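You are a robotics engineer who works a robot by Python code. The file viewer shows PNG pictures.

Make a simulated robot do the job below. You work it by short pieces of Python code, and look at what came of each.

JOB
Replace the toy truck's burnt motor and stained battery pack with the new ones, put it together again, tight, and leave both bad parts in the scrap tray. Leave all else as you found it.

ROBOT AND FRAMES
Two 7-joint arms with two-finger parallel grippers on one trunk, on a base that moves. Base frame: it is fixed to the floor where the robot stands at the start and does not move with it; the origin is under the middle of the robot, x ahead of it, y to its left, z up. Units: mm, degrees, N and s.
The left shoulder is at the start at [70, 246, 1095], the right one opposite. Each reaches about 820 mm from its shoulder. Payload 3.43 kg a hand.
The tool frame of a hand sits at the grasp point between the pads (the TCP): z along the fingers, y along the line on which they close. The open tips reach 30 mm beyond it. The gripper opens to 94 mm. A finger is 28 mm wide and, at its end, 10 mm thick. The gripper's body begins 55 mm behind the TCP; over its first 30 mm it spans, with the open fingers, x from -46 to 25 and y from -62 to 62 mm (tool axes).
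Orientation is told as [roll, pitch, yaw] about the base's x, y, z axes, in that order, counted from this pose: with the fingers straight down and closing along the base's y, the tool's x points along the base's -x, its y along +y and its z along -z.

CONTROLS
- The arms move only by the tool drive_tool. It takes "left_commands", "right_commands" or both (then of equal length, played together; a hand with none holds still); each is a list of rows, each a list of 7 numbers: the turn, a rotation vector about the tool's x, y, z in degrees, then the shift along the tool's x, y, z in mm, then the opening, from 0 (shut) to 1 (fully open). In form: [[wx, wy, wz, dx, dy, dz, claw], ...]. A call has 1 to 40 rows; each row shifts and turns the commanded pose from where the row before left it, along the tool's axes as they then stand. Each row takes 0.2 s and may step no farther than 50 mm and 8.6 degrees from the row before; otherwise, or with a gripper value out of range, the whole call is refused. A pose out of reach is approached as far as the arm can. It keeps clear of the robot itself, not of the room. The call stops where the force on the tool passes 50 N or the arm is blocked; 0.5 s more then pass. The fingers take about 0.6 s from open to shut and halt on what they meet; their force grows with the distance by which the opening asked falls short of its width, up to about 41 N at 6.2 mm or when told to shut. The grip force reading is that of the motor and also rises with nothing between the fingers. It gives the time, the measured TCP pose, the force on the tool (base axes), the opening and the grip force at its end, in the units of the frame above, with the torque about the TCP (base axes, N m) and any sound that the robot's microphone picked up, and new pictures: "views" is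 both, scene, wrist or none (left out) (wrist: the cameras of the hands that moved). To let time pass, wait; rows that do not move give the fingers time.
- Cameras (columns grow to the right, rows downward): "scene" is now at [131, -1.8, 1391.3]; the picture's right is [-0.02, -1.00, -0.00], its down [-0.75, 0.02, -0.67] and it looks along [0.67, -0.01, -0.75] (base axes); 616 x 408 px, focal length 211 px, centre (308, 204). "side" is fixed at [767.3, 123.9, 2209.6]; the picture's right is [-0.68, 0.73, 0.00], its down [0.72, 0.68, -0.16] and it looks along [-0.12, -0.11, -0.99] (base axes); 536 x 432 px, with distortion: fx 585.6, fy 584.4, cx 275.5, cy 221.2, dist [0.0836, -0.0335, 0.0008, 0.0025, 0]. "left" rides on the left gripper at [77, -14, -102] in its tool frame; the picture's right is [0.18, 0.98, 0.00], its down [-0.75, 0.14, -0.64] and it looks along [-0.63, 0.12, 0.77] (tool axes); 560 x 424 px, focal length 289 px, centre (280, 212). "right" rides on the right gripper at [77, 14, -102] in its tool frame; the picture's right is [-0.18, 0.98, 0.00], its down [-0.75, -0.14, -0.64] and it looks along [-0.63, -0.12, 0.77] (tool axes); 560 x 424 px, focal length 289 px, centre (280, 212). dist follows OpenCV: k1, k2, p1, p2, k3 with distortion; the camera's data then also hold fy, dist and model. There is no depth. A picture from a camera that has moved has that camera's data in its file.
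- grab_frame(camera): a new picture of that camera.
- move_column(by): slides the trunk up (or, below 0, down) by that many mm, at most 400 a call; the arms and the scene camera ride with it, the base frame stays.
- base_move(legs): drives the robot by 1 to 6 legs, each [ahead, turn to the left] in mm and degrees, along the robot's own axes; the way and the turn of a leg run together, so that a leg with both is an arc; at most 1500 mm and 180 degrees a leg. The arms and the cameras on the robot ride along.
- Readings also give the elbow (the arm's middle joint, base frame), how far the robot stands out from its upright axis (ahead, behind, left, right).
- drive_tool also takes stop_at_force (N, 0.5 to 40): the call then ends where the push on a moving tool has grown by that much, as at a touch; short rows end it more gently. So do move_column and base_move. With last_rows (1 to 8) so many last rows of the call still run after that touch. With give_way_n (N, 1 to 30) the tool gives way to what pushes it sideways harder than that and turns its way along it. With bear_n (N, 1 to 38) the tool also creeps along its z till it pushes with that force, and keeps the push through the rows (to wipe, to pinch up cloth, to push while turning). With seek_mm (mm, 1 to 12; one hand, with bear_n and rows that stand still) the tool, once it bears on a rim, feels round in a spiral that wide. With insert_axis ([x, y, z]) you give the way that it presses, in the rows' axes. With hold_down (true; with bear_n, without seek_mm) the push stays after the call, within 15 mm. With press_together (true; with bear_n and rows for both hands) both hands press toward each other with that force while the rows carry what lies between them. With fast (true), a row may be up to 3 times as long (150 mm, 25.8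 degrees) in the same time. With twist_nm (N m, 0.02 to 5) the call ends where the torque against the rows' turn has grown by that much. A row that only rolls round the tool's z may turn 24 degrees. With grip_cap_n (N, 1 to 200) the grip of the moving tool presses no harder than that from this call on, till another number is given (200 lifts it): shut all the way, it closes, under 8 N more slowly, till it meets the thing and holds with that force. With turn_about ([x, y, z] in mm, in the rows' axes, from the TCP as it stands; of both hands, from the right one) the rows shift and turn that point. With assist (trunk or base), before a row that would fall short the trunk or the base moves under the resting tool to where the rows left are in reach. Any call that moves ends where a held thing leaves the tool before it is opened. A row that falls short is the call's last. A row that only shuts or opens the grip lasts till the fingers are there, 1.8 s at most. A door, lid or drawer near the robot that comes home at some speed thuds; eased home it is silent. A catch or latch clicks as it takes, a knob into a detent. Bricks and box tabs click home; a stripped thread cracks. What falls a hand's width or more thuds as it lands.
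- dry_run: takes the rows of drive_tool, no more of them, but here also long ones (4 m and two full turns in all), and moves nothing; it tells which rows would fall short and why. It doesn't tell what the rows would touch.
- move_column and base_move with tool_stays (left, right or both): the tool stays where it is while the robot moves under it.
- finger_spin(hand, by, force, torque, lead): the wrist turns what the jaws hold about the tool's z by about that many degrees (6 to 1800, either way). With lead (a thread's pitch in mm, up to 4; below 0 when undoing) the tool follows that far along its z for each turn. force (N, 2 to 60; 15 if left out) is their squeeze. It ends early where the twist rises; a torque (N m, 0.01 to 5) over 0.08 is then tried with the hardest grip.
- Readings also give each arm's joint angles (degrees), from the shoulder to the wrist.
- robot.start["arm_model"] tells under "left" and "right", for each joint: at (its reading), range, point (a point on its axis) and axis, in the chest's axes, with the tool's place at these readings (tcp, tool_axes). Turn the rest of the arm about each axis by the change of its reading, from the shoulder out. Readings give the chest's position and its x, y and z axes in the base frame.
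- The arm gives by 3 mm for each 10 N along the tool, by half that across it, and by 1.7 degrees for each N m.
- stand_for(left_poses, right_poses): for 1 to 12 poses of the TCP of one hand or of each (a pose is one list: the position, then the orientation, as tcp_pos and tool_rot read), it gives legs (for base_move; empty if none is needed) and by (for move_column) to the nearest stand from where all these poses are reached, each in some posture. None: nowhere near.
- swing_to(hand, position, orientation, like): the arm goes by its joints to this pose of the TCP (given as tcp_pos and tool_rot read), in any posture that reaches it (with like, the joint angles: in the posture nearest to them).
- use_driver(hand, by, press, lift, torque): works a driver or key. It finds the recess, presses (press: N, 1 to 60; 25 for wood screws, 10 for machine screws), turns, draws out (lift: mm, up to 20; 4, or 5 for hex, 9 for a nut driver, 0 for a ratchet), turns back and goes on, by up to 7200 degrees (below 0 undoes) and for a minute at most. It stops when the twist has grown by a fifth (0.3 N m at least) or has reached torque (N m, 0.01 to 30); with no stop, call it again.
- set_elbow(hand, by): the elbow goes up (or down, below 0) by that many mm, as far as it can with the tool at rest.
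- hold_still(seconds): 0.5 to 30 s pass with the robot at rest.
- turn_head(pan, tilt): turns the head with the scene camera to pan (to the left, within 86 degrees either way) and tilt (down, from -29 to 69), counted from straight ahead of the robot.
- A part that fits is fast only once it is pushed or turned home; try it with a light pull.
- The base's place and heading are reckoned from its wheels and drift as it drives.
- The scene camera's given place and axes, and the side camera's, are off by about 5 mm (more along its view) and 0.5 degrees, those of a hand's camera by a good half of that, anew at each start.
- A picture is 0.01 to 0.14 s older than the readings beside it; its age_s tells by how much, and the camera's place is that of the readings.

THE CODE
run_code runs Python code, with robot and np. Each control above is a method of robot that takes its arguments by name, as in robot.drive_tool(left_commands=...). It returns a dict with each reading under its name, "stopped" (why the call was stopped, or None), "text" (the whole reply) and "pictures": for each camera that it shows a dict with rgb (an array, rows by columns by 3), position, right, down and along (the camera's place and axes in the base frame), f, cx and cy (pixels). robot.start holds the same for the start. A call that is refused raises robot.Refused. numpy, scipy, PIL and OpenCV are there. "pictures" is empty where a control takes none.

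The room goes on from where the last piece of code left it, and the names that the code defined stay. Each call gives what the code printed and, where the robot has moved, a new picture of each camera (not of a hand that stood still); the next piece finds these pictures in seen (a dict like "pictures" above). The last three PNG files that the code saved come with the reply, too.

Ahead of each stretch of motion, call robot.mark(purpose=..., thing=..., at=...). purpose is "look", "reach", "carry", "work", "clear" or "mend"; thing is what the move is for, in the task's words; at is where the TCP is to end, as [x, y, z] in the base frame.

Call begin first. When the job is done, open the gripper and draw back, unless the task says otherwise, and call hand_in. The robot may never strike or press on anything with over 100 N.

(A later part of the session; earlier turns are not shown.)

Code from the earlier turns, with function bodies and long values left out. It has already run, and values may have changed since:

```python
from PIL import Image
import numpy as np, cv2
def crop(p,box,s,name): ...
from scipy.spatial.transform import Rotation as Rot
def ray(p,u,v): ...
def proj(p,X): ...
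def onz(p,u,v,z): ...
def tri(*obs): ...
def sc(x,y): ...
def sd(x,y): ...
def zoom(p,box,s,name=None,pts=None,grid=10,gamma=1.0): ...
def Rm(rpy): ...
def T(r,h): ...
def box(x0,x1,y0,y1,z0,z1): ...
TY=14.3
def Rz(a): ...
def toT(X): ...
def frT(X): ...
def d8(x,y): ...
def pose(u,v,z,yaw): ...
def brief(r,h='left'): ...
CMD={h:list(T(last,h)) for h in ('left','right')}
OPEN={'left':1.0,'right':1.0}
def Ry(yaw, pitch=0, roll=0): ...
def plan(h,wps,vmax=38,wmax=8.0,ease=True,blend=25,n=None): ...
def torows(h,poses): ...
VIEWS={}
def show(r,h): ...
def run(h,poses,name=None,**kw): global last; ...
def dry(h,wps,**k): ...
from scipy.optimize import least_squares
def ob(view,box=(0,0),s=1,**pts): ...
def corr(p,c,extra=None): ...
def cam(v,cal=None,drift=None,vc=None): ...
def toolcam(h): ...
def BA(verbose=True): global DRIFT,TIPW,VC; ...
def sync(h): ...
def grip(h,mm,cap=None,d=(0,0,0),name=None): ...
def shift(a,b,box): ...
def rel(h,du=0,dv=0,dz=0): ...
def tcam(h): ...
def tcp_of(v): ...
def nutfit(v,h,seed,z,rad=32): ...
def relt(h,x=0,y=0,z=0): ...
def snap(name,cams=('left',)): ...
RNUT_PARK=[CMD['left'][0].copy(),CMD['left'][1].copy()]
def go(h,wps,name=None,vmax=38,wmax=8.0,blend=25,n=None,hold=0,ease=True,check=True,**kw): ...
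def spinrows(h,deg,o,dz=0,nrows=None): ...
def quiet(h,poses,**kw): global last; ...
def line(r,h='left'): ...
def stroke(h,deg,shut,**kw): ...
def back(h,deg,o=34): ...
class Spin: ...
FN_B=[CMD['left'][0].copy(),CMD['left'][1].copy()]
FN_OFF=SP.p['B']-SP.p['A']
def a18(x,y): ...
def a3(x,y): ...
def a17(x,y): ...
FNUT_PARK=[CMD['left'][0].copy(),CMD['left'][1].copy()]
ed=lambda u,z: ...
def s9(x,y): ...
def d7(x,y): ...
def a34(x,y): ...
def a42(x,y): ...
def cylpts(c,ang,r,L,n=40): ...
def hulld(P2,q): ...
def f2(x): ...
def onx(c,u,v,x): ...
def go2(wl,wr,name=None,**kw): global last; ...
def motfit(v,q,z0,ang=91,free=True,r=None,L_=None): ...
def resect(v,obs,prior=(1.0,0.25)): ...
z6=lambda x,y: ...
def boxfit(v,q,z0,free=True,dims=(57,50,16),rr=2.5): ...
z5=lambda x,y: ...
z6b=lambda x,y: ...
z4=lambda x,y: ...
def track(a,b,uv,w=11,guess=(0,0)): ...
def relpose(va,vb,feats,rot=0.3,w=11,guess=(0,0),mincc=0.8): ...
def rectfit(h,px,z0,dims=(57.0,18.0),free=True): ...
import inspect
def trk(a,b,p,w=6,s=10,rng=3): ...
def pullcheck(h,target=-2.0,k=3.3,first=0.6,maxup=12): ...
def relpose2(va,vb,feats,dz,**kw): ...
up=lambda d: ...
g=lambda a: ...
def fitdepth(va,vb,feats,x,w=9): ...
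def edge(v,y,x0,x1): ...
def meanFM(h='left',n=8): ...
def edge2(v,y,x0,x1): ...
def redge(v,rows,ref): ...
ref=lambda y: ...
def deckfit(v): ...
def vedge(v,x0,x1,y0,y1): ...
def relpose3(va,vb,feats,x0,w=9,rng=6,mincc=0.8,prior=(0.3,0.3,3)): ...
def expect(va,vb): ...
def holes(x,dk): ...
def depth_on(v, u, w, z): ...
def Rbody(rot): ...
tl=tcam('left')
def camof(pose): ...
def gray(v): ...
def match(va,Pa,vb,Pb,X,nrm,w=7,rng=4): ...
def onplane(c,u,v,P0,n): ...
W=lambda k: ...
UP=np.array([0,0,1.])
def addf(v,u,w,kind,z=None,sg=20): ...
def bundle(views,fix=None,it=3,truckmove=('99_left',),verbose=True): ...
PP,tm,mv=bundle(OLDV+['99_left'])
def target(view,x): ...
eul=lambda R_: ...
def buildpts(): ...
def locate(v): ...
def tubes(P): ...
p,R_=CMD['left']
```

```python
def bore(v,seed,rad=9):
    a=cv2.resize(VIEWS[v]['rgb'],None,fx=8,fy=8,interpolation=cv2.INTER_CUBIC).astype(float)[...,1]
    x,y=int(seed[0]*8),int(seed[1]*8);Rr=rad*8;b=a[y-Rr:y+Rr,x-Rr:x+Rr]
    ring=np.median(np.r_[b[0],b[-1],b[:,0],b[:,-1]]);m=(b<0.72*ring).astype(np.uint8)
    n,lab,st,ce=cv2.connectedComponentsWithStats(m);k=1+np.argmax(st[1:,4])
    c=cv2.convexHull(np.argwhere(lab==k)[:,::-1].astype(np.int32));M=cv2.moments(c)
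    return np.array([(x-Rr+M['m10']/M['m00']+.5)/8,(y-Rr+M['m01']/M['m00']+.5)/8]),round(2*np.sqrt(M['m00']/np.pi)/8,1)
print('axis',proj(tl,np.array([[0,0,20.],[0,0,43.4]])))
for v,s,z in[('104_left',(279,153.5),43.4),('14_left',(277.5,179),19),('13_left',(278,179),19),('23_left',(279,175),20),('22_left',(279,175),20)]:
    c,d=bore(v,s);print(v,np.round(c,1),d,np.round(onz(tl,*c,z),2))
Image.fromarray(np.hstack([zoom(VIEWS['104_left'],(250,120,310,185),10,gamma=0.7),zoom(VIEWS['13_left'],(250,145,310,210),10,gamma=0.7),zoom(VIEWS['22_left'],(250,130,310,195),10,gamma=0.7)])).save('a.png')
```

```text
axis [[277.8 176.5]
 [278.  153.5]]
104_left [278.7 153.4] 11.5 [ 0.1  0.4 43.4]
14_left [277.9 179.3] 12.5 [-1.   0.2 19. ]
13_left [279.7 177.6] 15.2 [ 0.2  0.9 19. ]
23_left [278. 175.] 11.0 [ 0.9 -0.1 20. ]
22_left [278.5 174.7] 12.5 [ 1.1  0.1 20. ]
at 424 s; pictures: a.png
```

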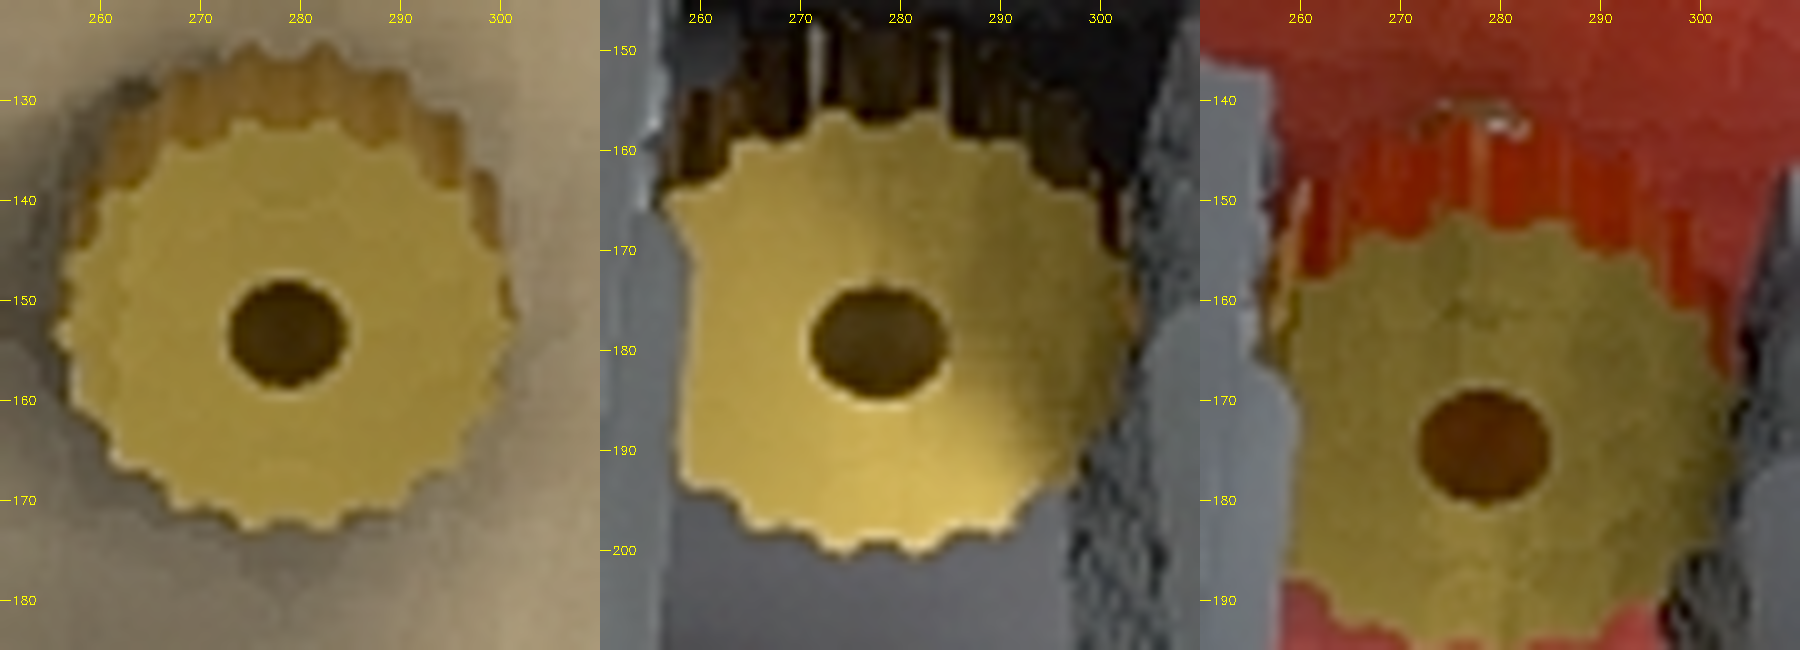

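```python
r=go('left',[(relt('left',0.1,0.3,23.6),None,38)],n=6,ease=False,stop_at_force=4)
r=grip('left',0,20,name='105')
c,d=bore('105_left',(278,177));print(c,d,np.round(onz(tl,*c,20),2))
assert 22<r['left_gripper_width']<28
robot.mark(purpose='carry',thing='rear thumb nut',at=[float(x) for x in frT([211.7,9.5,949])])
r=go('left',[(frT([238,208,930]),None,None),(frT([228,150,1005]),Ry(10),None),(frT([212.5,25,1005]),Ry(20),None),(frT([211.7,9.5,985]),Ry(20),None)],'106',blend=25)
Image.fromarray(zoom(VIEWS['106_left'],(240,100,320,210),9,gamma=0.6)).save('a.png')
```

```text
t=425.9 left T=[239.8 209.6 832.3] rot=[ 0.   0.1 -0.1] cmdT=[238.6 209.6 832.4] F=[ 0.5 -0.3 -0.2] M=[-0.0, 0.03, -0.02] w=38.4 gf=0.1 stop=None
    q [107.1, 35.9, 36.0, 90.0, -56.6, -55.8, 55.1] {"left joints allow a turn about the tool's z of": [230.0, -190.0]}
t=427.2 left T=[239.3 209.4 831.9] rot=[ 0.   0.1 -0.1] cmdT=[238.6 209.6 832.4] F=[-0.   0.7 -0.7] M=[-0.0, -0.01, -0.02] w=24.2 gf=18.2 stop=None
    q [107.1, 35.9, 35.9, 90.1, -56.6, -55.7, 55.2] {'left_mean force': [-0.06, -0.02, 0.08], 'right_mean force': [0.06, 0.02, -0.31], "left joints allow a turn about the tool's z of": [230.0, -190.0]}
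[278.3 175.3] 12.5 [ 0.7  0.1 20. ]
t=429.9 left T=[209.6   9.4 986.4] rot=[-0.   0.2 19.8] cmdT=[211.7   9.5 985. ] F=[-0.4  0.3 -0.2] M=[0.0, -0.02, -0.03] w=24.2 gf=18.4 stop=None
    q [125.6, 12.3, 43.9, 95.2, -33.0, -66.6, 94.4] {"left joints allow a turn about the tool's z of": [300.0, -110.0]}
at 430 s; pictures: scene, left, side, a.png
```

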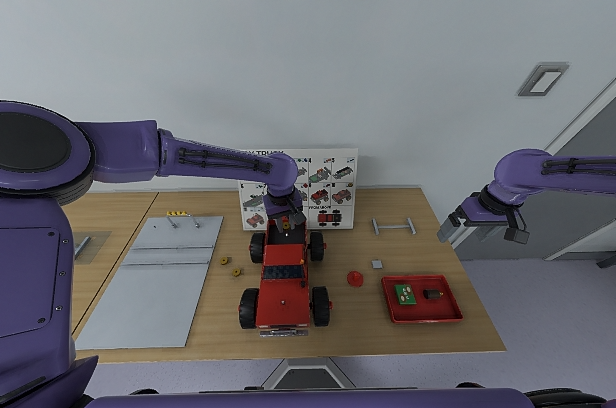

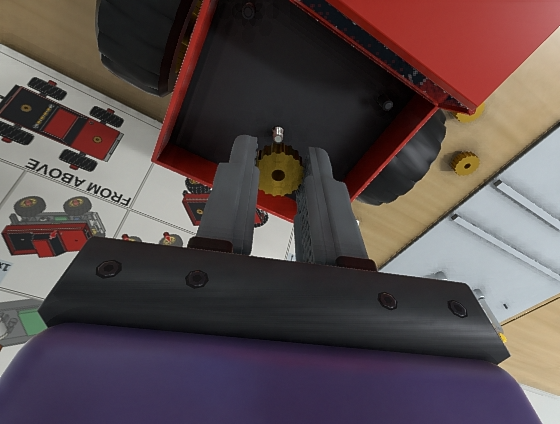

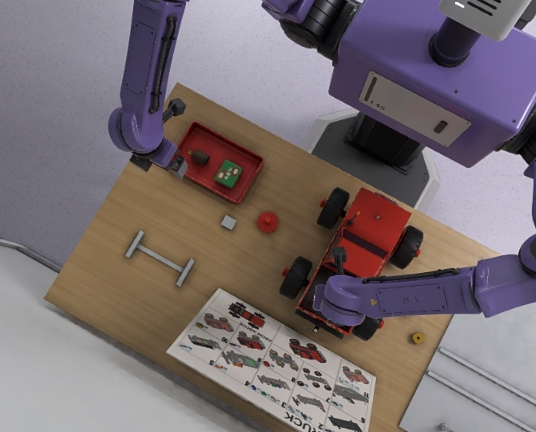

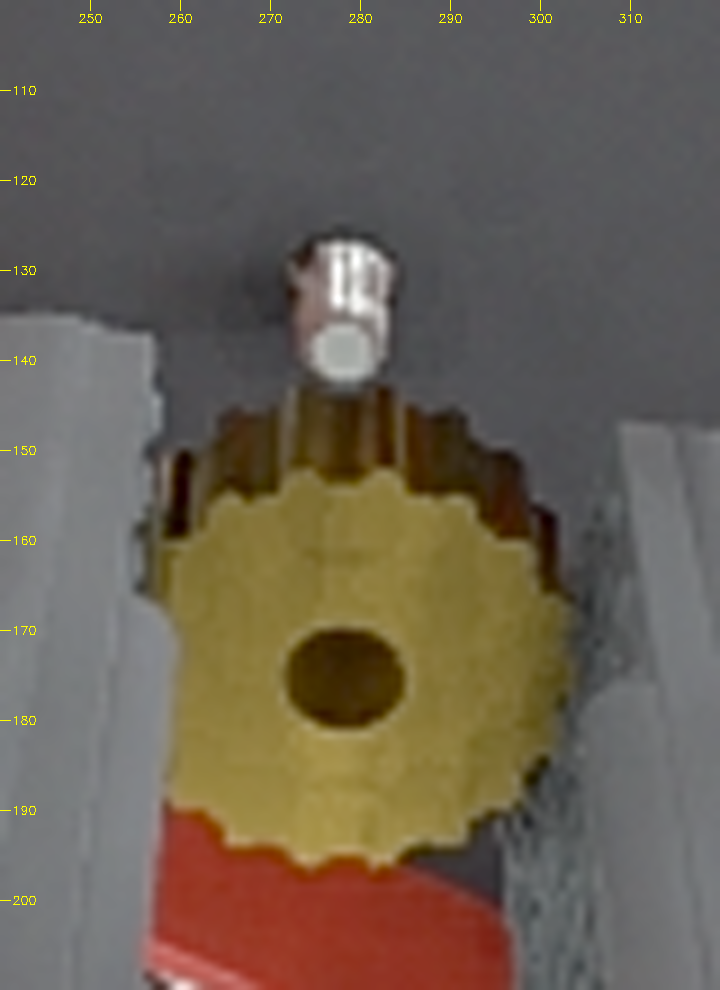

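```python
S0=onz(tl,278.1,139.0,67);N0=onz(tl,*bore('106_left',(278,175))[0],20);print(np.round(S0,2),np.round(N0,2))
pinL=onz(tl,388,107.5,69.4);pinR=onz(tl,248,11,69.4);print('pins',np.round(pinL,1),np.round(pinR,1),np.linalg.norm(pinL-pinR))
d=S0-N0
p=relt('left',d[0],d[1],0)+np.array([0,0,-31.5])
r=go('left',[(relt('left',d[0],d[1],8),None,None),(p,None,None)],'107',n=6,blend=3,stop_at_force=3)
zt=986.4
FBED=[(388,106,zt-915),(248,10,zt-915),(155,161,zt-933),(437,108,zt-933),(163,160,zt-930),(200,25,zt-925),(474,109,zt-976),(125,198,zt-830)][:7]
e=expect('106_left','107_left');print(np.round(e,2))
x=relpose3('106_left','107_left',FBED,e,w=8,rng=7,mincc=0.75,prior=(.15,.15,.3))
S1=Rot.from_rotvec(x[3:],degrees=True).apply(S0)+x[:3];print('stud now',np.round(S1,2),'nut',np.round(N0,2))
```

```text
[-2.6  0.5 67. ] [ 0.7  0.1 20. ]
pins [28.  60.7 69.4] [ 59.1 -26.   69.4] 92.02814708376586
t=432.1 left T=[214.7  11.8 957.3] rot=[ 0.1  0.2 19.8] cmdT=[214.7  11.8 957.3] F=[-0.   0.2  0.3] M=[0.01, 0.02, 0.01] w=24.2 gf=18.3 stop=stopped in row 6 (left hand): the force on the tool changed by as much as was asked; the commanded pose now lies on the row's line, as far along as the tool got
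    q [122.5, 10.9, 42.0, 93.8, -35.3, -62.9, 93.0] {"left joints allow a turn about the tool's z of": [300.0, -110.0], 'stopped in row 6 (left hand)': "the force on the tool changed by as much as was asked; the commanded pose now lies on the row's line, as far along as the tool got"}
[  5.7  -0.5 -29.1   0.1   0.    0. ]
[(388, 106, [0.8, 3.2], 0.95), (155, 161, [0.0, 2.8], 0.95), (437, 108, [0.6, 3.0], 0.63), (163, 160, [-0.4, 3.2], 0.99), (200, 25, [-1.4, 3.6], 0.93), (474, 109, [-3.6, 3.4], 0.84)]
 shift [4.41, -0.88, -29.43, 0.04, -0.08, -0.19] res [-2.3 -0.8 -0.3 -0.   0.1 -0.5  0.1  0.8  0.2  0.1]
stud now [ 1.7 -0.4 37.6] nut [ 0.7  0.1 20. ]
at 432 s; pictures: scene, left, side
```

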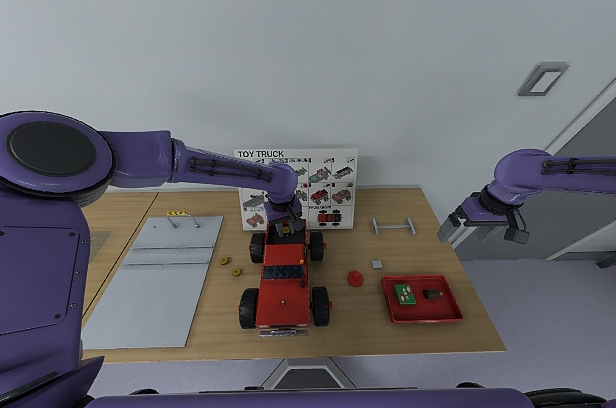

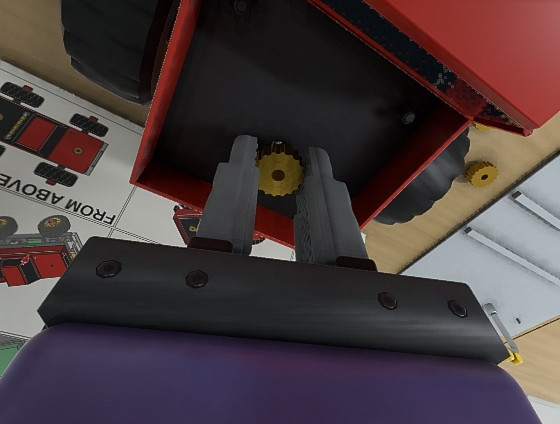

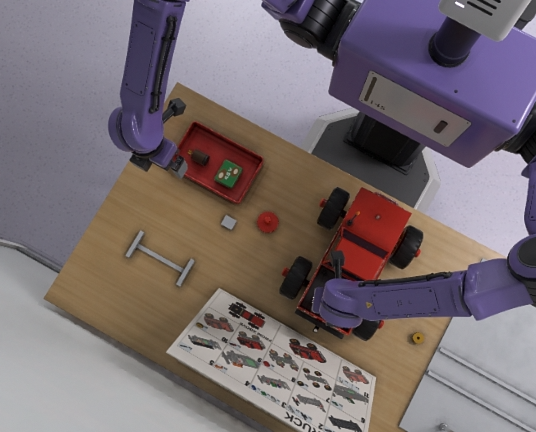

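```python
r=robot.hold_still(seconds=1.0);last=r;print(line(r),np.array(r['left_mean force'])@Rz(TY))
snap('107b')
print(bore('106_left',(278,175)),bore('107b_left',(278,175)))
Image.fromarray(np.hstack([zoom(VIEWS[k],(245,120,315,205),9,gamma=0.5) for k in ['106_left','107b_left']])).save('a.png')
Image.fromarray(np.hstack([zoom(VIEWS[k],b,12,gamma=0.4,grid=5) for k,b in [('25_left',(418,145,448,175)),('25_left',(370,55,400,85)),('26_left',(398,82,428,112)),('106_left',(373,92,403,122))]])).save('b.png')
Image.fromarray(np.hstack([zoom(VIEWS[k],b,12,gamma=0.4,grid=5) for k,b in [('106_left',(233,0,263,30)),('107b_left',(225,0,255,30)),('107b_left',(393,103,423,133)),('25_left',(325,178,355,208))]])).save('c.png')
```

```text
t=433.1 T=[214.7  11.8 957.3] yaw=19.8 F=[ 0.2 -0.   1. ] Mz=0.03 w=24.2 gf=18.2   [-0.2  0.3  0.6]
(array([278.3, 175.3]), np.float64(12.5)) (array([278.3, 175.3]), np.float64(12.4))
at 433 s; pictures: scene, side, a.png, b.png, c.png
```

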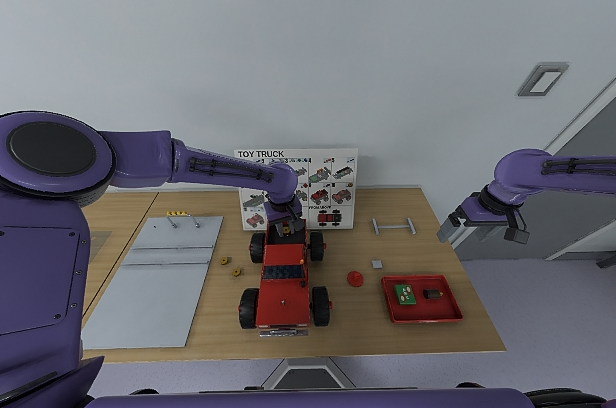

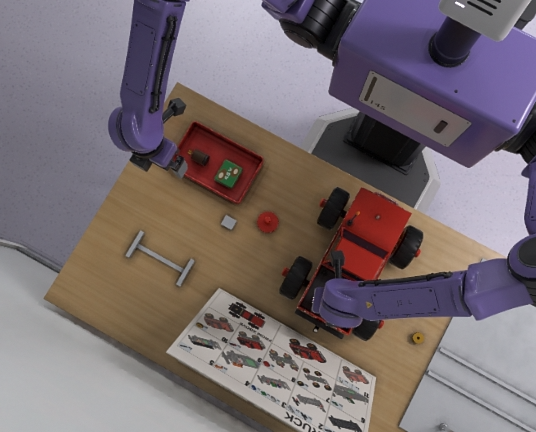

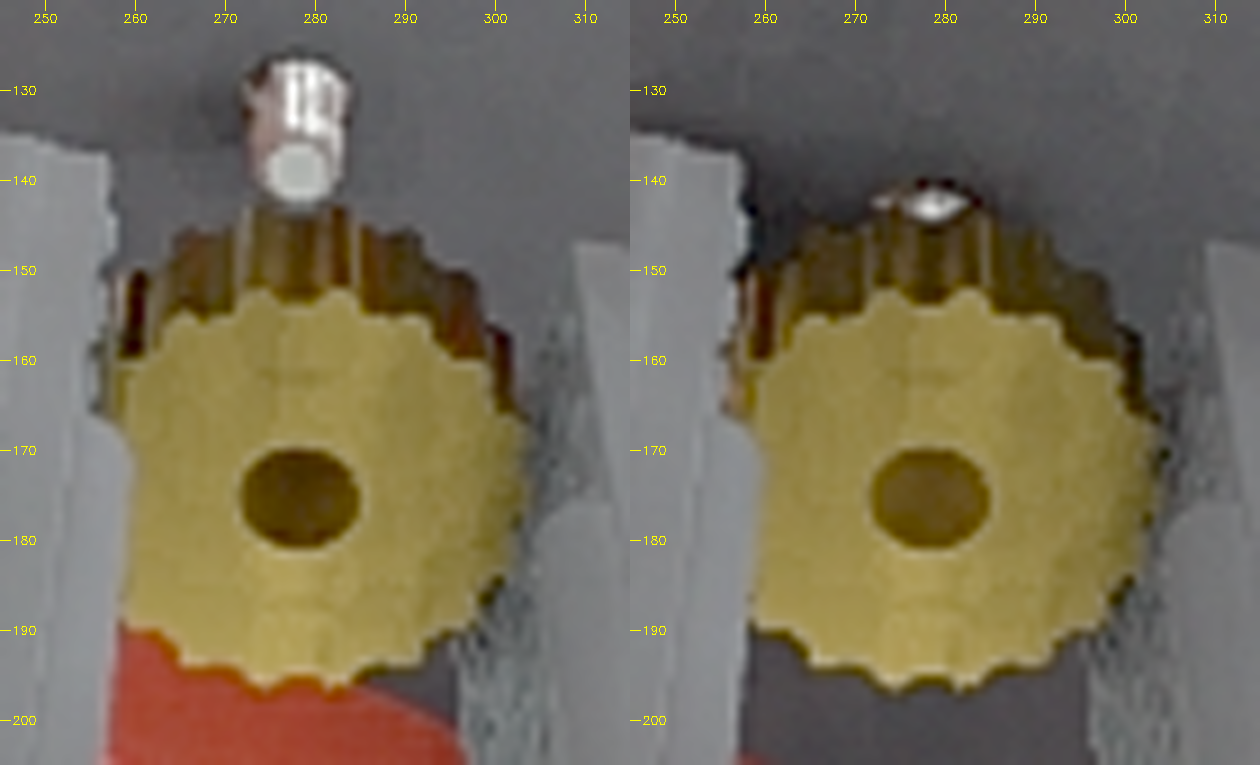

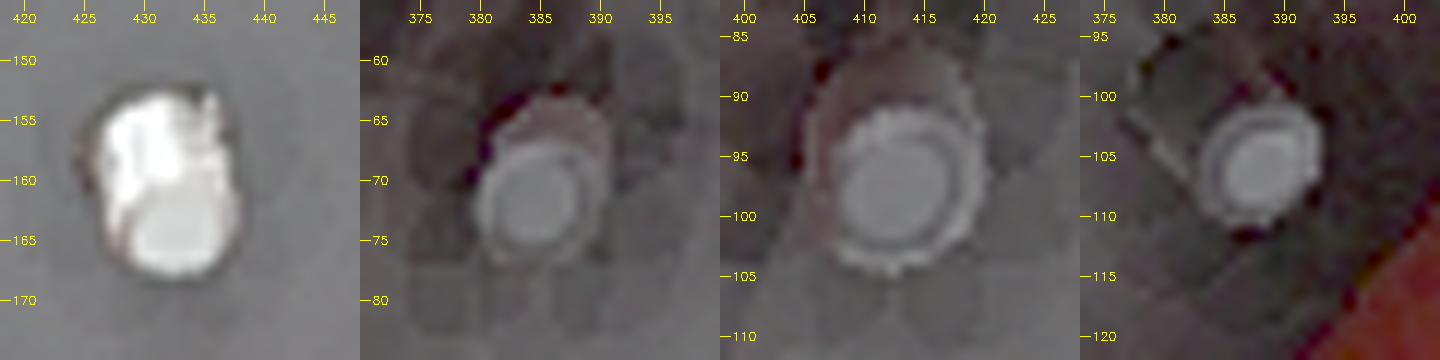

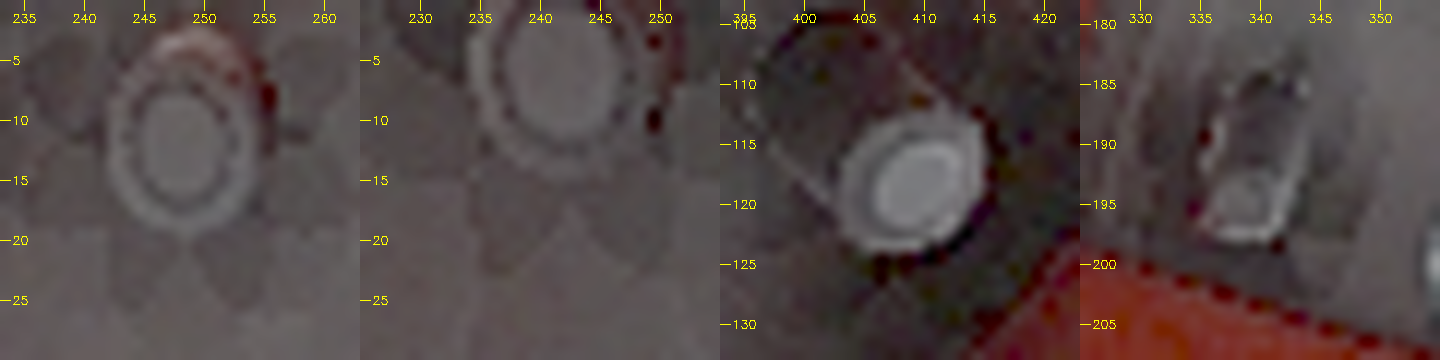

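```python
OB=dict(stud={'25_left':(432.6,164.3),'26_left':(467.5,208.2),'106_left':(278.1,139.0)},
 pinL={'25_left':(384.3,71.6),'26_left':(412.6,97.9),'106_left':(388.4,106.1),'107b_left':(409.6,118.5)},
 pinR={'25_left':(338.2,194.7),'106_left':(247.9,11.9),'107b_left':(241.8,5.7)},
 foot={'106_left':(278.2,126.7),'107b_left':(278.7,141.0)})
for nm,(u,v,z) in dict(c1=(155,161,933),c2=(163,160,930),c3=(200,25,925)).items():
    X=onz(W('106_left'),u,v,z);m=match('106_left',VIEWS['106_left']['tcp'],'107b_left',VIEWS['107b_left']['tcp'],X,UP,w=6,rng=7);print(nm,m)
    if nm!='c3' and m[1]>.9: OB[nm]={'106_left':(u,v),'107b_left':tuple(m[0])}
vs=['25_left','26_left','106_left','107b_left'];P0={v:(PP[v] if v in PP else VIEWS[v]['tcp']) for v in vs}
for v in vs[:2]: P0[v]=(mv(P0[v][0],tm),Rz(tm[2])@P0[v][1])
X0={k:onz(camof(P0['106_left']),*o['106_left'],920) for k,o in OB.items()};names=list(OB)
def un(x): return {v:(P0[v][0]+x[6*j:6*j+3],Rot.from_rotvec(x[6*j+3:6*j+6],degrees=True).as_matrix()@P0[v][1]) for j,v in enumerate(vs)},dict(zip(names,x[24:].reshape(-1,3)))
def fun(x):
    P,X=un(x);r=[(proj(camof(P[v]),X[k][None])[0]-uv)/.3 for k,o in OB.items() for v,uv in o.items()]
    pr=x[:24].reshape(4,6);return np.r_[np.concatenate(r),(pr/[1,1,.7,.2,.2,.2]).ravel(),(pr[0]-pr[1])/[.2,.2,.2,.05,.05,.05],(X['pinL'][2]-X['pinR'][2])/.2,(np.linalg.norm((X['foot']-X['stud'])[:2])-3)/.2]
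s=least_squares(fun,np.r_[np.zeros(24),np.concatenate([X0[k] for k in names])]);P,X=un(s.x)
print({k:toT(v) for k,v in X.items()},np.round(s.fun[:32]*.3,1),np.linalg.norm(X['pinL']-X['pinR']))
for v in vs[2:]: print(v,toT(P[v][0]),'stud in tool',np.round(P[v][1].T@(X['stud']-P[v][0]),2))
for z in(20,22): print('nut',onz(tl,278.3,175.3,z))
```

```text
c1 (array([134.3, 182.5]), 0.9578618407249451)
c2 (array([143.7, 181.4]), 0.9848024845123291)
c3 (array([182.2,  18.7]), 0.926578938961029)
{'stud': array([209.7,   9.9, 924.1]), 'pinL': array([160.4,  52.8, 925. ]), 'pinR': array([161.7, -34.5, 924.9]), 'foot': array([207. ,   8.5, 912.5]), 'c1': array([254.8, -48.7, 935. ]), 'c2': array([251.8, -44.8, 934.8])} [-0.2 -0.2  0.  -0.  -0.2  0.2  0.4  0.  -0.   0.   0.1 -0.2  0.  -0.1 -0.1  0.2  0.1 -0.  -0.   0.  -0.  -0.   0.   0.   0.   0.  -0.  -0.   0.   0.  -0.  -0. ] 87.25812837526688
106_left [209.2   9.8 986.6] stud in tool [-0.7  0.  62.5]
107b_left [213.3  11.6 957.2] stud in tool [ 3.9 -0.4 33.1]
nut [ 0.7  0.1 20. ]
nut [-0.5  0.4 22. ]
at 433 s; pictures: none, as the robot has not moved
```

```python
NB=onz(tl,278,143,33);print(NB)
BED=dict(X);P107=P['107b_left']
BEDF=[('pinL',UP),('c1',UP),('c2',UP)]
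def bedloc(v,ref='107b_left',Pref=None,extra=()):
    Pref=Pref or P107;P0=VIEWS[v]['tcp'];pr=VIEWS[ref]['tcp']
    P0=(P0[0]+(Pref[0]-pr[0]),P0[1]);Pq=P0
    pts=[BED[k] for k in('pinL','c1','c2','pinR')]+list(extra)
    for k in range(2):
        obs=[]
        for Xw in pts:
            m=match(ref,Pref,v,Pq,Xw,UP,w=6,rng=7 if k==0 else 3)
            if m and m[1]>0.85: obs.append((Xw,m[0]))
        Xq=np.array([o[0] for o in obs]);U=np.array([o[1] for o in obs])
        un=lambda x:(P0[0]+x[:3],Rot.from_rotvec(x[3:],degrees=True).as_matrix()@P0[1])
        s=least_squares(lambda x:np.r_[((proj(camof(un(x)),Xq)-U)/.25).ravel(),x/[2,2,1,.12,.12,.2]],np.zeros(6),loss='soft_l1');Pq=un(s.x)
    st=Pq[1].T@(BED['stud']-Pq[0]);print(v,len(obs),'res',np.round(s.fun[:-6]*.25,1),'stud in tool',np.round(st,2));return st,Pq
c7=camof(P107);EX=[onz(c7,u,v,z) for u,v,z in[(470,120,935),(528,133,976),(182,19,928),(365,222,935)]]
robot.mark(purpose='carry',thing='rear thumb nut',at=[float(x) for x in frT([209.7,9.9,953])])
CMD['left'][1]=Ry(20)
p,R_=CMD['left'];q=relt('left',4.5,-0.8,-1.5)
r=run('left',[(p+UP*1.5,R_,0),((p+UP*1.5+q)/2,R_,0),(q,R_,0),(q,R_,0)],'108')
st,Pq=bedloc('108_left',extra=EX)
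```

```text
[11.3 -2.1 33. ]
t=434.3 left T=[210.1   8.1 957.1] rot=[-0.   0.2 19.8] cmdT=[210.7   9.6 958.8] F=[-0.2  0.6 -0.6] M=[0.02, -0.01, 0.02] w=24.2 gf=18.0 stop=None
    q [123.1, 10.6, 42.0, 94.7, -35.3, -62.5, 93.6] {"left joints allow a turn about the tool's z of": [300.0, -110.0]}
108_left 7 res [ 0.2 -0.2  0.2  0.2  0.2  0.   0.   0.  -0.1  0.  -0.2 -1.6 -2.2  2.2] stud in tool [-1.1  1.  34.4]
at 434 s; pictures: scene, left, side
```

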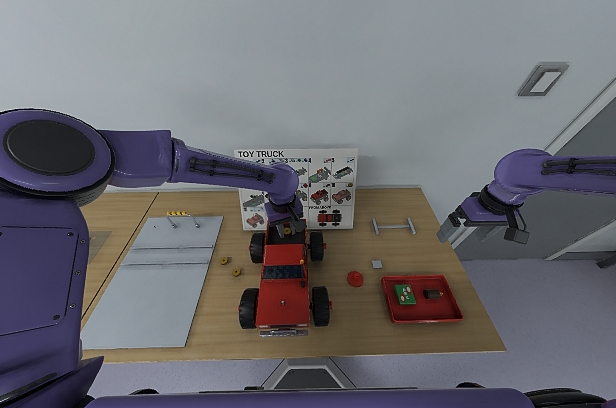

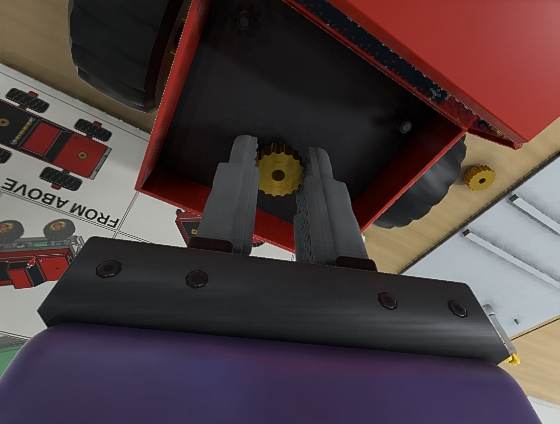

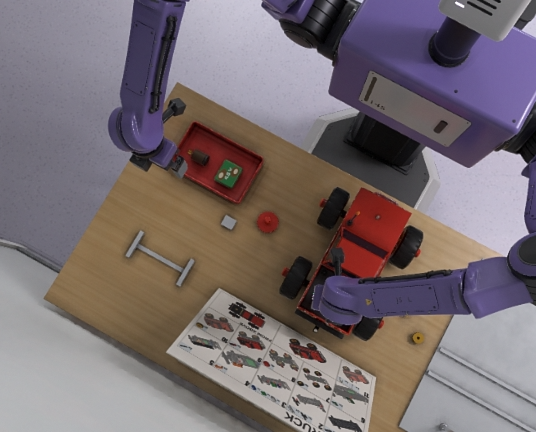

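```python
r=go('left',[(relt('left',0,0.4,0.6),None,None),(relt('left',0,0.4,9),None,None)],'109',n=8,blend=0.3,ease=False,stop_at_force=3)
st,Pq=bedloc('109_left',extra=EX)
print(bore('109_left',(278,175)))
Image.fromarray(np.hstack([zoom(VIEWS[k],(245,130,315,205),8,gamma=0.5) for k in ['109_left','12_left','10_left']])).save('a.png')
```

```text
t=435.9 left T=[210.1   9.4 955.1] rot=[ 0.1  0.1 19.8] cmdT=[210.1   9.4 955.1] F=[0.6 0.3 1.3] M=[0.03, -0.02, 0.01] w=24.2 gf=18.0 stop=stopped in row 6 (left hand): the force on the tool changed by as much as was asked; the commanded pose now lies on the row's line, as far along as the tool got
    q [122.9, 10.5, 41.7, 94.5, -35.4, -62.2, 93.4] {"left joints allow a turn about the tool's z of": [300.0, -110.0], 'stopped in row 6 (left hand)': "the force on the tool changed by as much as was asked; the commanded pose now lies on the row's line, as far along as the tool got"}
109_left 6 res [ 0.  -0.1  0.3  0.1  0.5  0.1 -0.   0.1 -0.2 -1.1 -2.6  2.3] stud in tool [-0.3  0.1 32.1]
(array([278.3, 175.4]), np.float64(12.4))
at 436 s; pictures: scene, side, a.png
```

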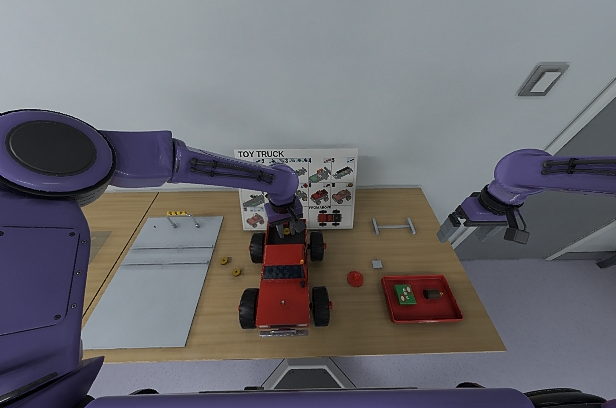

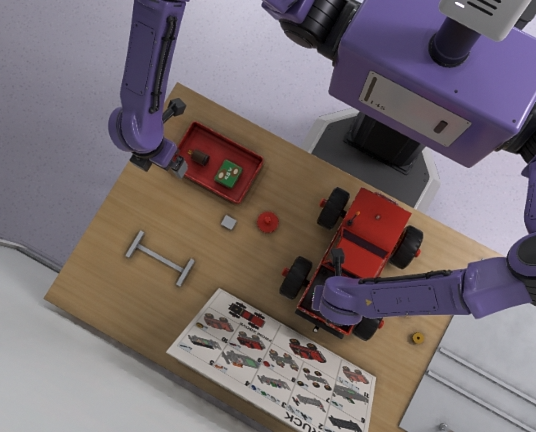

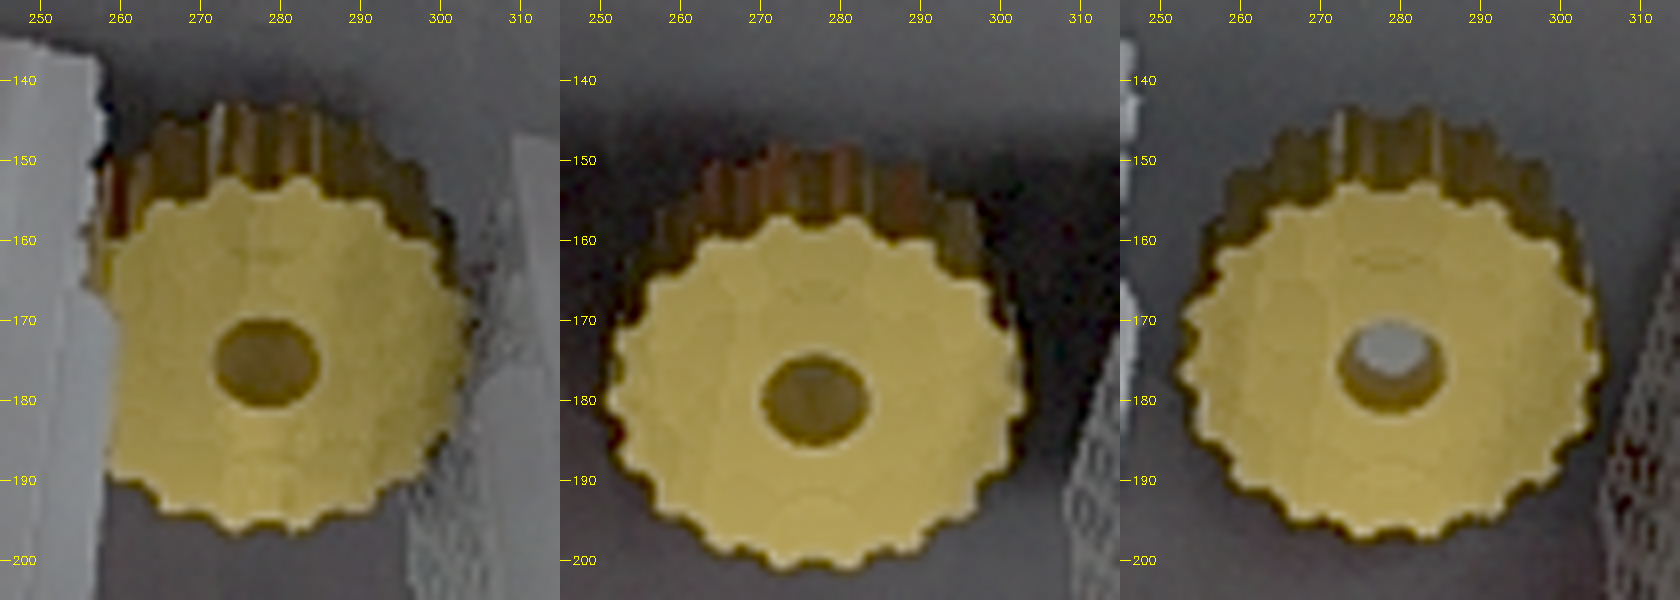

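```python
robot.mark(purpose='work',thing='rear thumb nut',at=[float(x) for x in frT([210.1,9.4,945.5])])
CMD['left'][1]=Ry(20)
ps=spinrows('left',140,0,nrows=10)
r=run('left',ps,'110',bear_n=3,twist_nm=0.15)
print(bore('110_left',(278,175)))
Image.fromarray(np.hstack([zoom(VIEWS[k],(245,130,315,205),8,gamma=0.5) for k in ['109_left','110_left']])).save('a.png')
```

```text
t=438.6 left T=[209.9   8.2 953.8] rot=[  -0.1    0.2 -120.3] cmdT=[209.9   8.2 953.8] F=[ 0.5 -0.3 -0.4] M=[-0.02, -0.04, -0.01] w=24.2 gf=18.5 stop=None
    q [108.0, 21.9, 60.8, 94.6, -51.2, -79.7, -32.2] {"left joints allow a turn about the tool's z of": [150.0, -250.0]}
(array([278.2, 175.4]), np.float64(11.9))
at 439 s; pictures: scene, left, side, a.png
```

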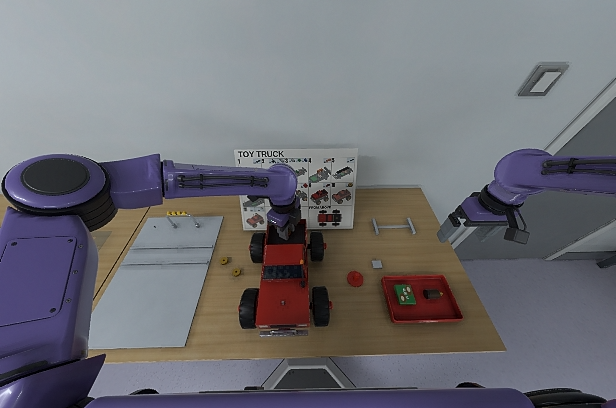

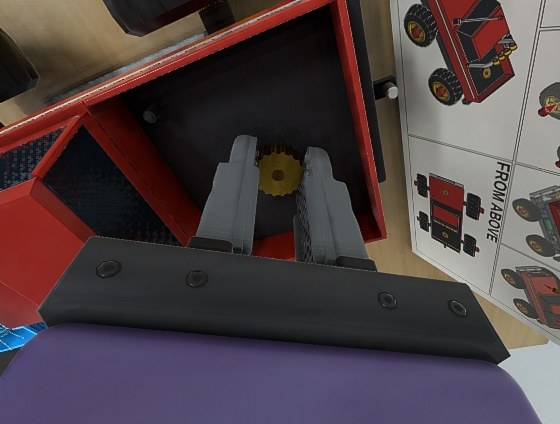

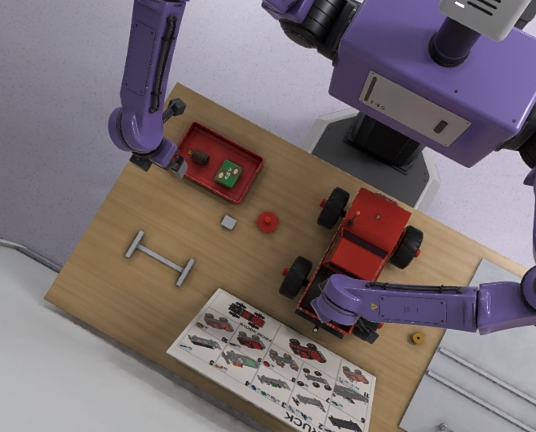

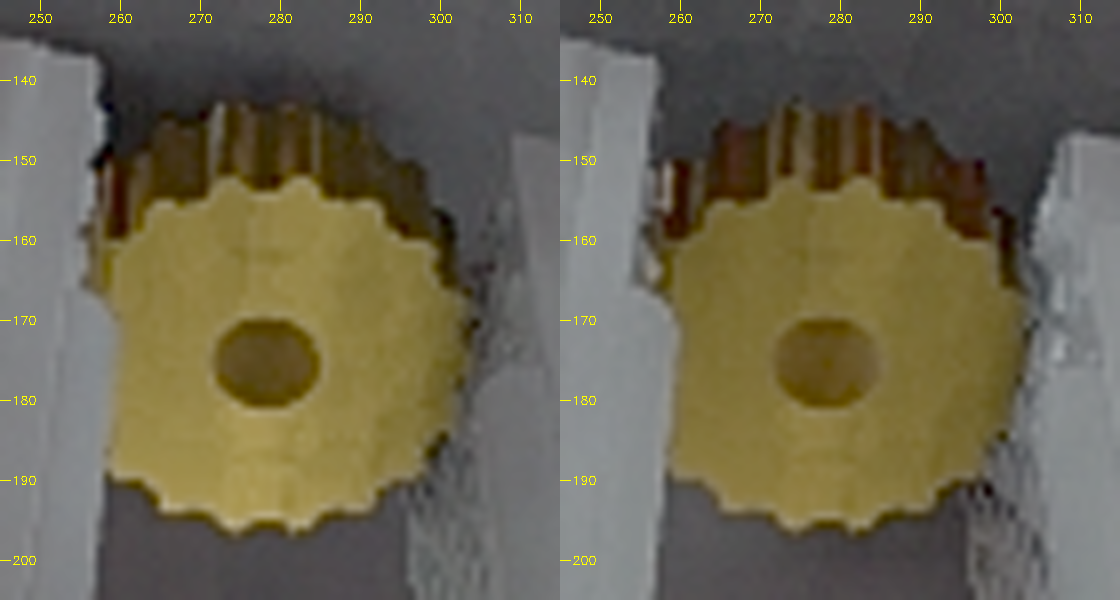

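```python
CMD['left'][1]=Ry(-120)
ps=spinrows('left',120,0,nrows=9)
r=run('left',ps,'111',bear_n=4,twist_nm=0.15)
print(bore('111_left',(278,175)))
r=robot.hold_still(seconds=0.5);last=r;print(line(r),np.array(r['left_mean force'])@Rz(TY))
```

```text
t=441.1 left T=[209.4  10.2 949.2] rot=[ -0.3  -0.1 119.7] cmdT=[209.4  10.2 949.2] F=[2.8 2.9 3.3] M=[0.03, 0.08, 0.04] w=24.2 gf=18.7 stop=None
    q [96.8, 26.0, 73.4, 94.7, -58.4, -90.7, -145.9] {"left joints allow a turn about the tool's z of": [30.0, -350.0]}
(array([278.1, 175.3]), np.float64(12.4))
t=441.6 T=[209.4  10.1 949.2] yaw=119.6 F=[1.1 2.9 1.9] Mz=0.0 w=24.2 gf=18.7   [2.  2.7 2.7]
at 442 s; pictures: scene, left, side
```

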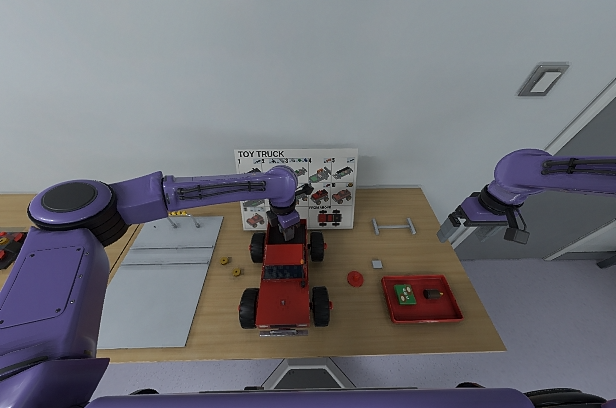

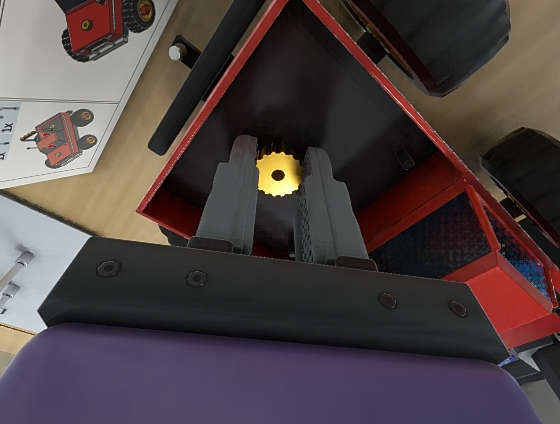

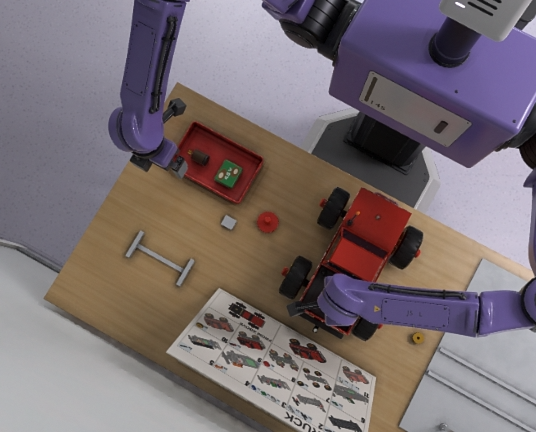

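```python
p,R_=CMD['left'];q=p+Rz(TY)@np.array([0.3,0.4,0.9])
r=quiet('left',[(q,R_,0),(q,R_,0)]);print(line(r))
r=robot.finger_spin(hand='left',by=1080,force=15,torque=0.14,lead=1.0);last=r
print(r['text']);sync('left');OPEN['left']=r['left_gripper_width']/94
snap('112')
Image.fromarray(np.hstack([zoom(VIEWS[k],(245,130,315,205),8,gamma=0.5) for k in ['112_left','10_left']])).save('a.png')
```

```text
t=442.1 T=[209.5  10.1 949.2] yaw=119.6 F=[0.8 2.9 1.1] Mz=-0.04 w=24.2 gf=18.2  
time: 502.6
left_tcp_pos: [665.4, 204.9, 946.3]
left_tool_rot: [-0.3, 0.1, 126.3]
left_force: [0.2, 0.2, 0.2]
left_mean force: [-0.33, -0.37, -1.09]
left_torque: [-0.01, -0.02, 0.0]
left_gripper_width: 38.6
left_gripper_force: 0.1
left_joint angles: [105.0, 23.2, 63.3, 94.7, -54.1, -81.5, -158.4]
left_elbow: [447.0, 433.6, 1251.0]
right_tcp_pos: [702.6, -263.0, 1039.0]
right_tool_rot: [0.1, 0.2, 14.6]
right_force: [-0.1, -0.8, 0.1]
right_mean force: [0.02, 0.12, 0.12]
right_torque: [-0.01, 0.03, -0.02]
right_gripper_width: 92.2
right_gripper_force: 0.0
right_joint angles: [169.4, 35.9, -11.0, 115.5, -24.9, -61.9, 24.2]
right_elbow: [438.3, -354.5, 1414.1]
trunk travel left (down, up): [-774.0, 66.0]
robot x, y, heading: [197.6, 23.8, 13.9]
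stands out: [563.0, 272.0, 410.0, 490.0]
chest position: [198.4, 23.4, 1192.0]
chest axes: [[0.9703, 0.2418, -0.0001], [-0.2418, 0.9703, 0.0004], [0.0002, -0.0003, 1.0]]
head pan, tilt: [-1.2, 48.3]
fingers rolled: 910.0
strokes: 6
at 503 s; pictures: scene, left, side, a.png
```

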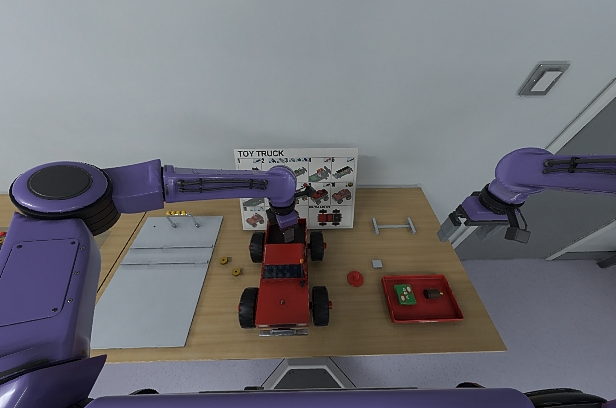

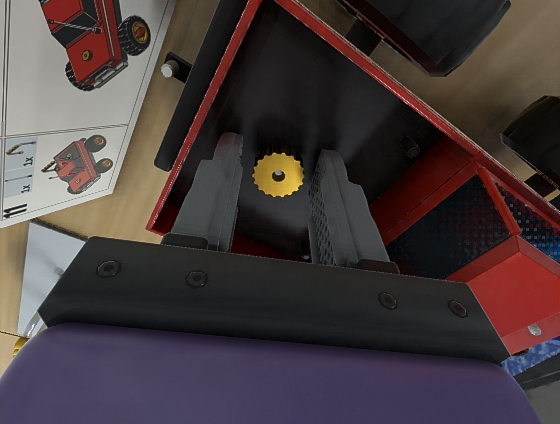

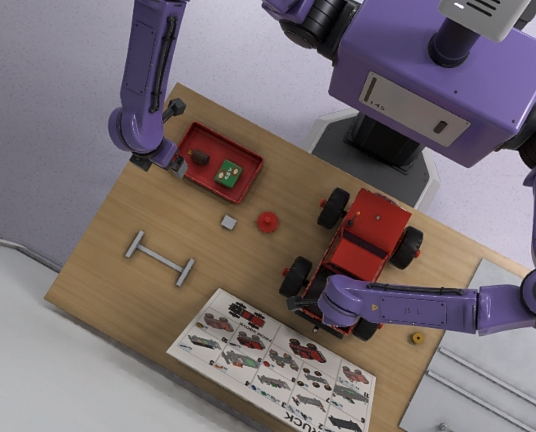

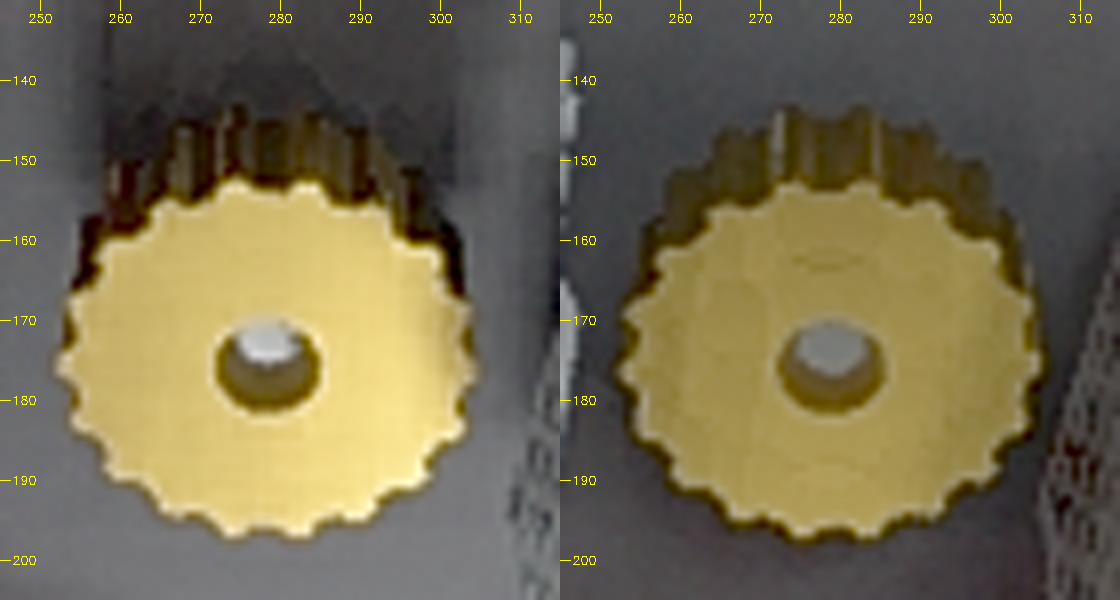

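```python
r=robot.finger_spin(hand='left',by=800,force=15,torque=0.14,lead=1.0);last=r
print({k:v for k,v in r.items() if not k.startswith(('right','chest','pict','text'))});print(r['text'][-400:]);sync('left');OPEN['left']=r['left_gripper_width']/94
snap('113')
Image.fromarray(np.hstack([zoom(VIEWS[k],(245,130,315,205),8,gamma=0.5) for k in ['113_left','10_left']])).save('a.png')
```

```text
{'stopped': 'the twist at the wrist rose to the torque asked for', 'time': 557.8, 'left_tcp_pos': [665.8, 201.8, 945.1], 'left_tool_rot': [0.0, 0.3, -58.7], 'left_force': [0.0, 0.7, 0.5], 'left_mean force': [-0.3, 0.12, 0.16], 'left_torque': [0.0, 0.0, 0.0], 'left_gripper_width': 38.8, 'left_gripper_force': 0.0, 'left_joint angles': [109.6, 20.2, 57.5, 94.1, -50.2, -76.5, 13.2], 'left_elbow': [450.9, 419.6, 1269.9], 'trunk travel left (down, up)': [-771.0, 69.0], 'robot x, y, heading': [197.6, 23.8, 13.9], 'stands out': [553.0, 272.0, 397.0, 490.0], 'head pan, tilt': [-1.2, 48.3], 'fingers rolled': 457.0, 'strokes': 6}
38.4, -349.6, 1411.3]
trunk travel left (down, up): [-771.0, 69.0]
robot x, y, heading: [197.6, 23.8, 13.9]
stands out: [553.0, 272.0, 397.0, 490.0]
chest position: [197.7, 23.7, 1190.5]
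chest axes: [[0.9703, 0.2417, -0.0002], [-0.2417, 0.9703, 0.0001], [0.0002, -0.0001, 1.0]]
head pan, tilt: [-1.2, 48.3]
fingers rolled: 457.0
strokes: 6
stopped: the twist at the wrist rose to the torque asked for
at 558 s; pictures: scene, left, side, a.png
```

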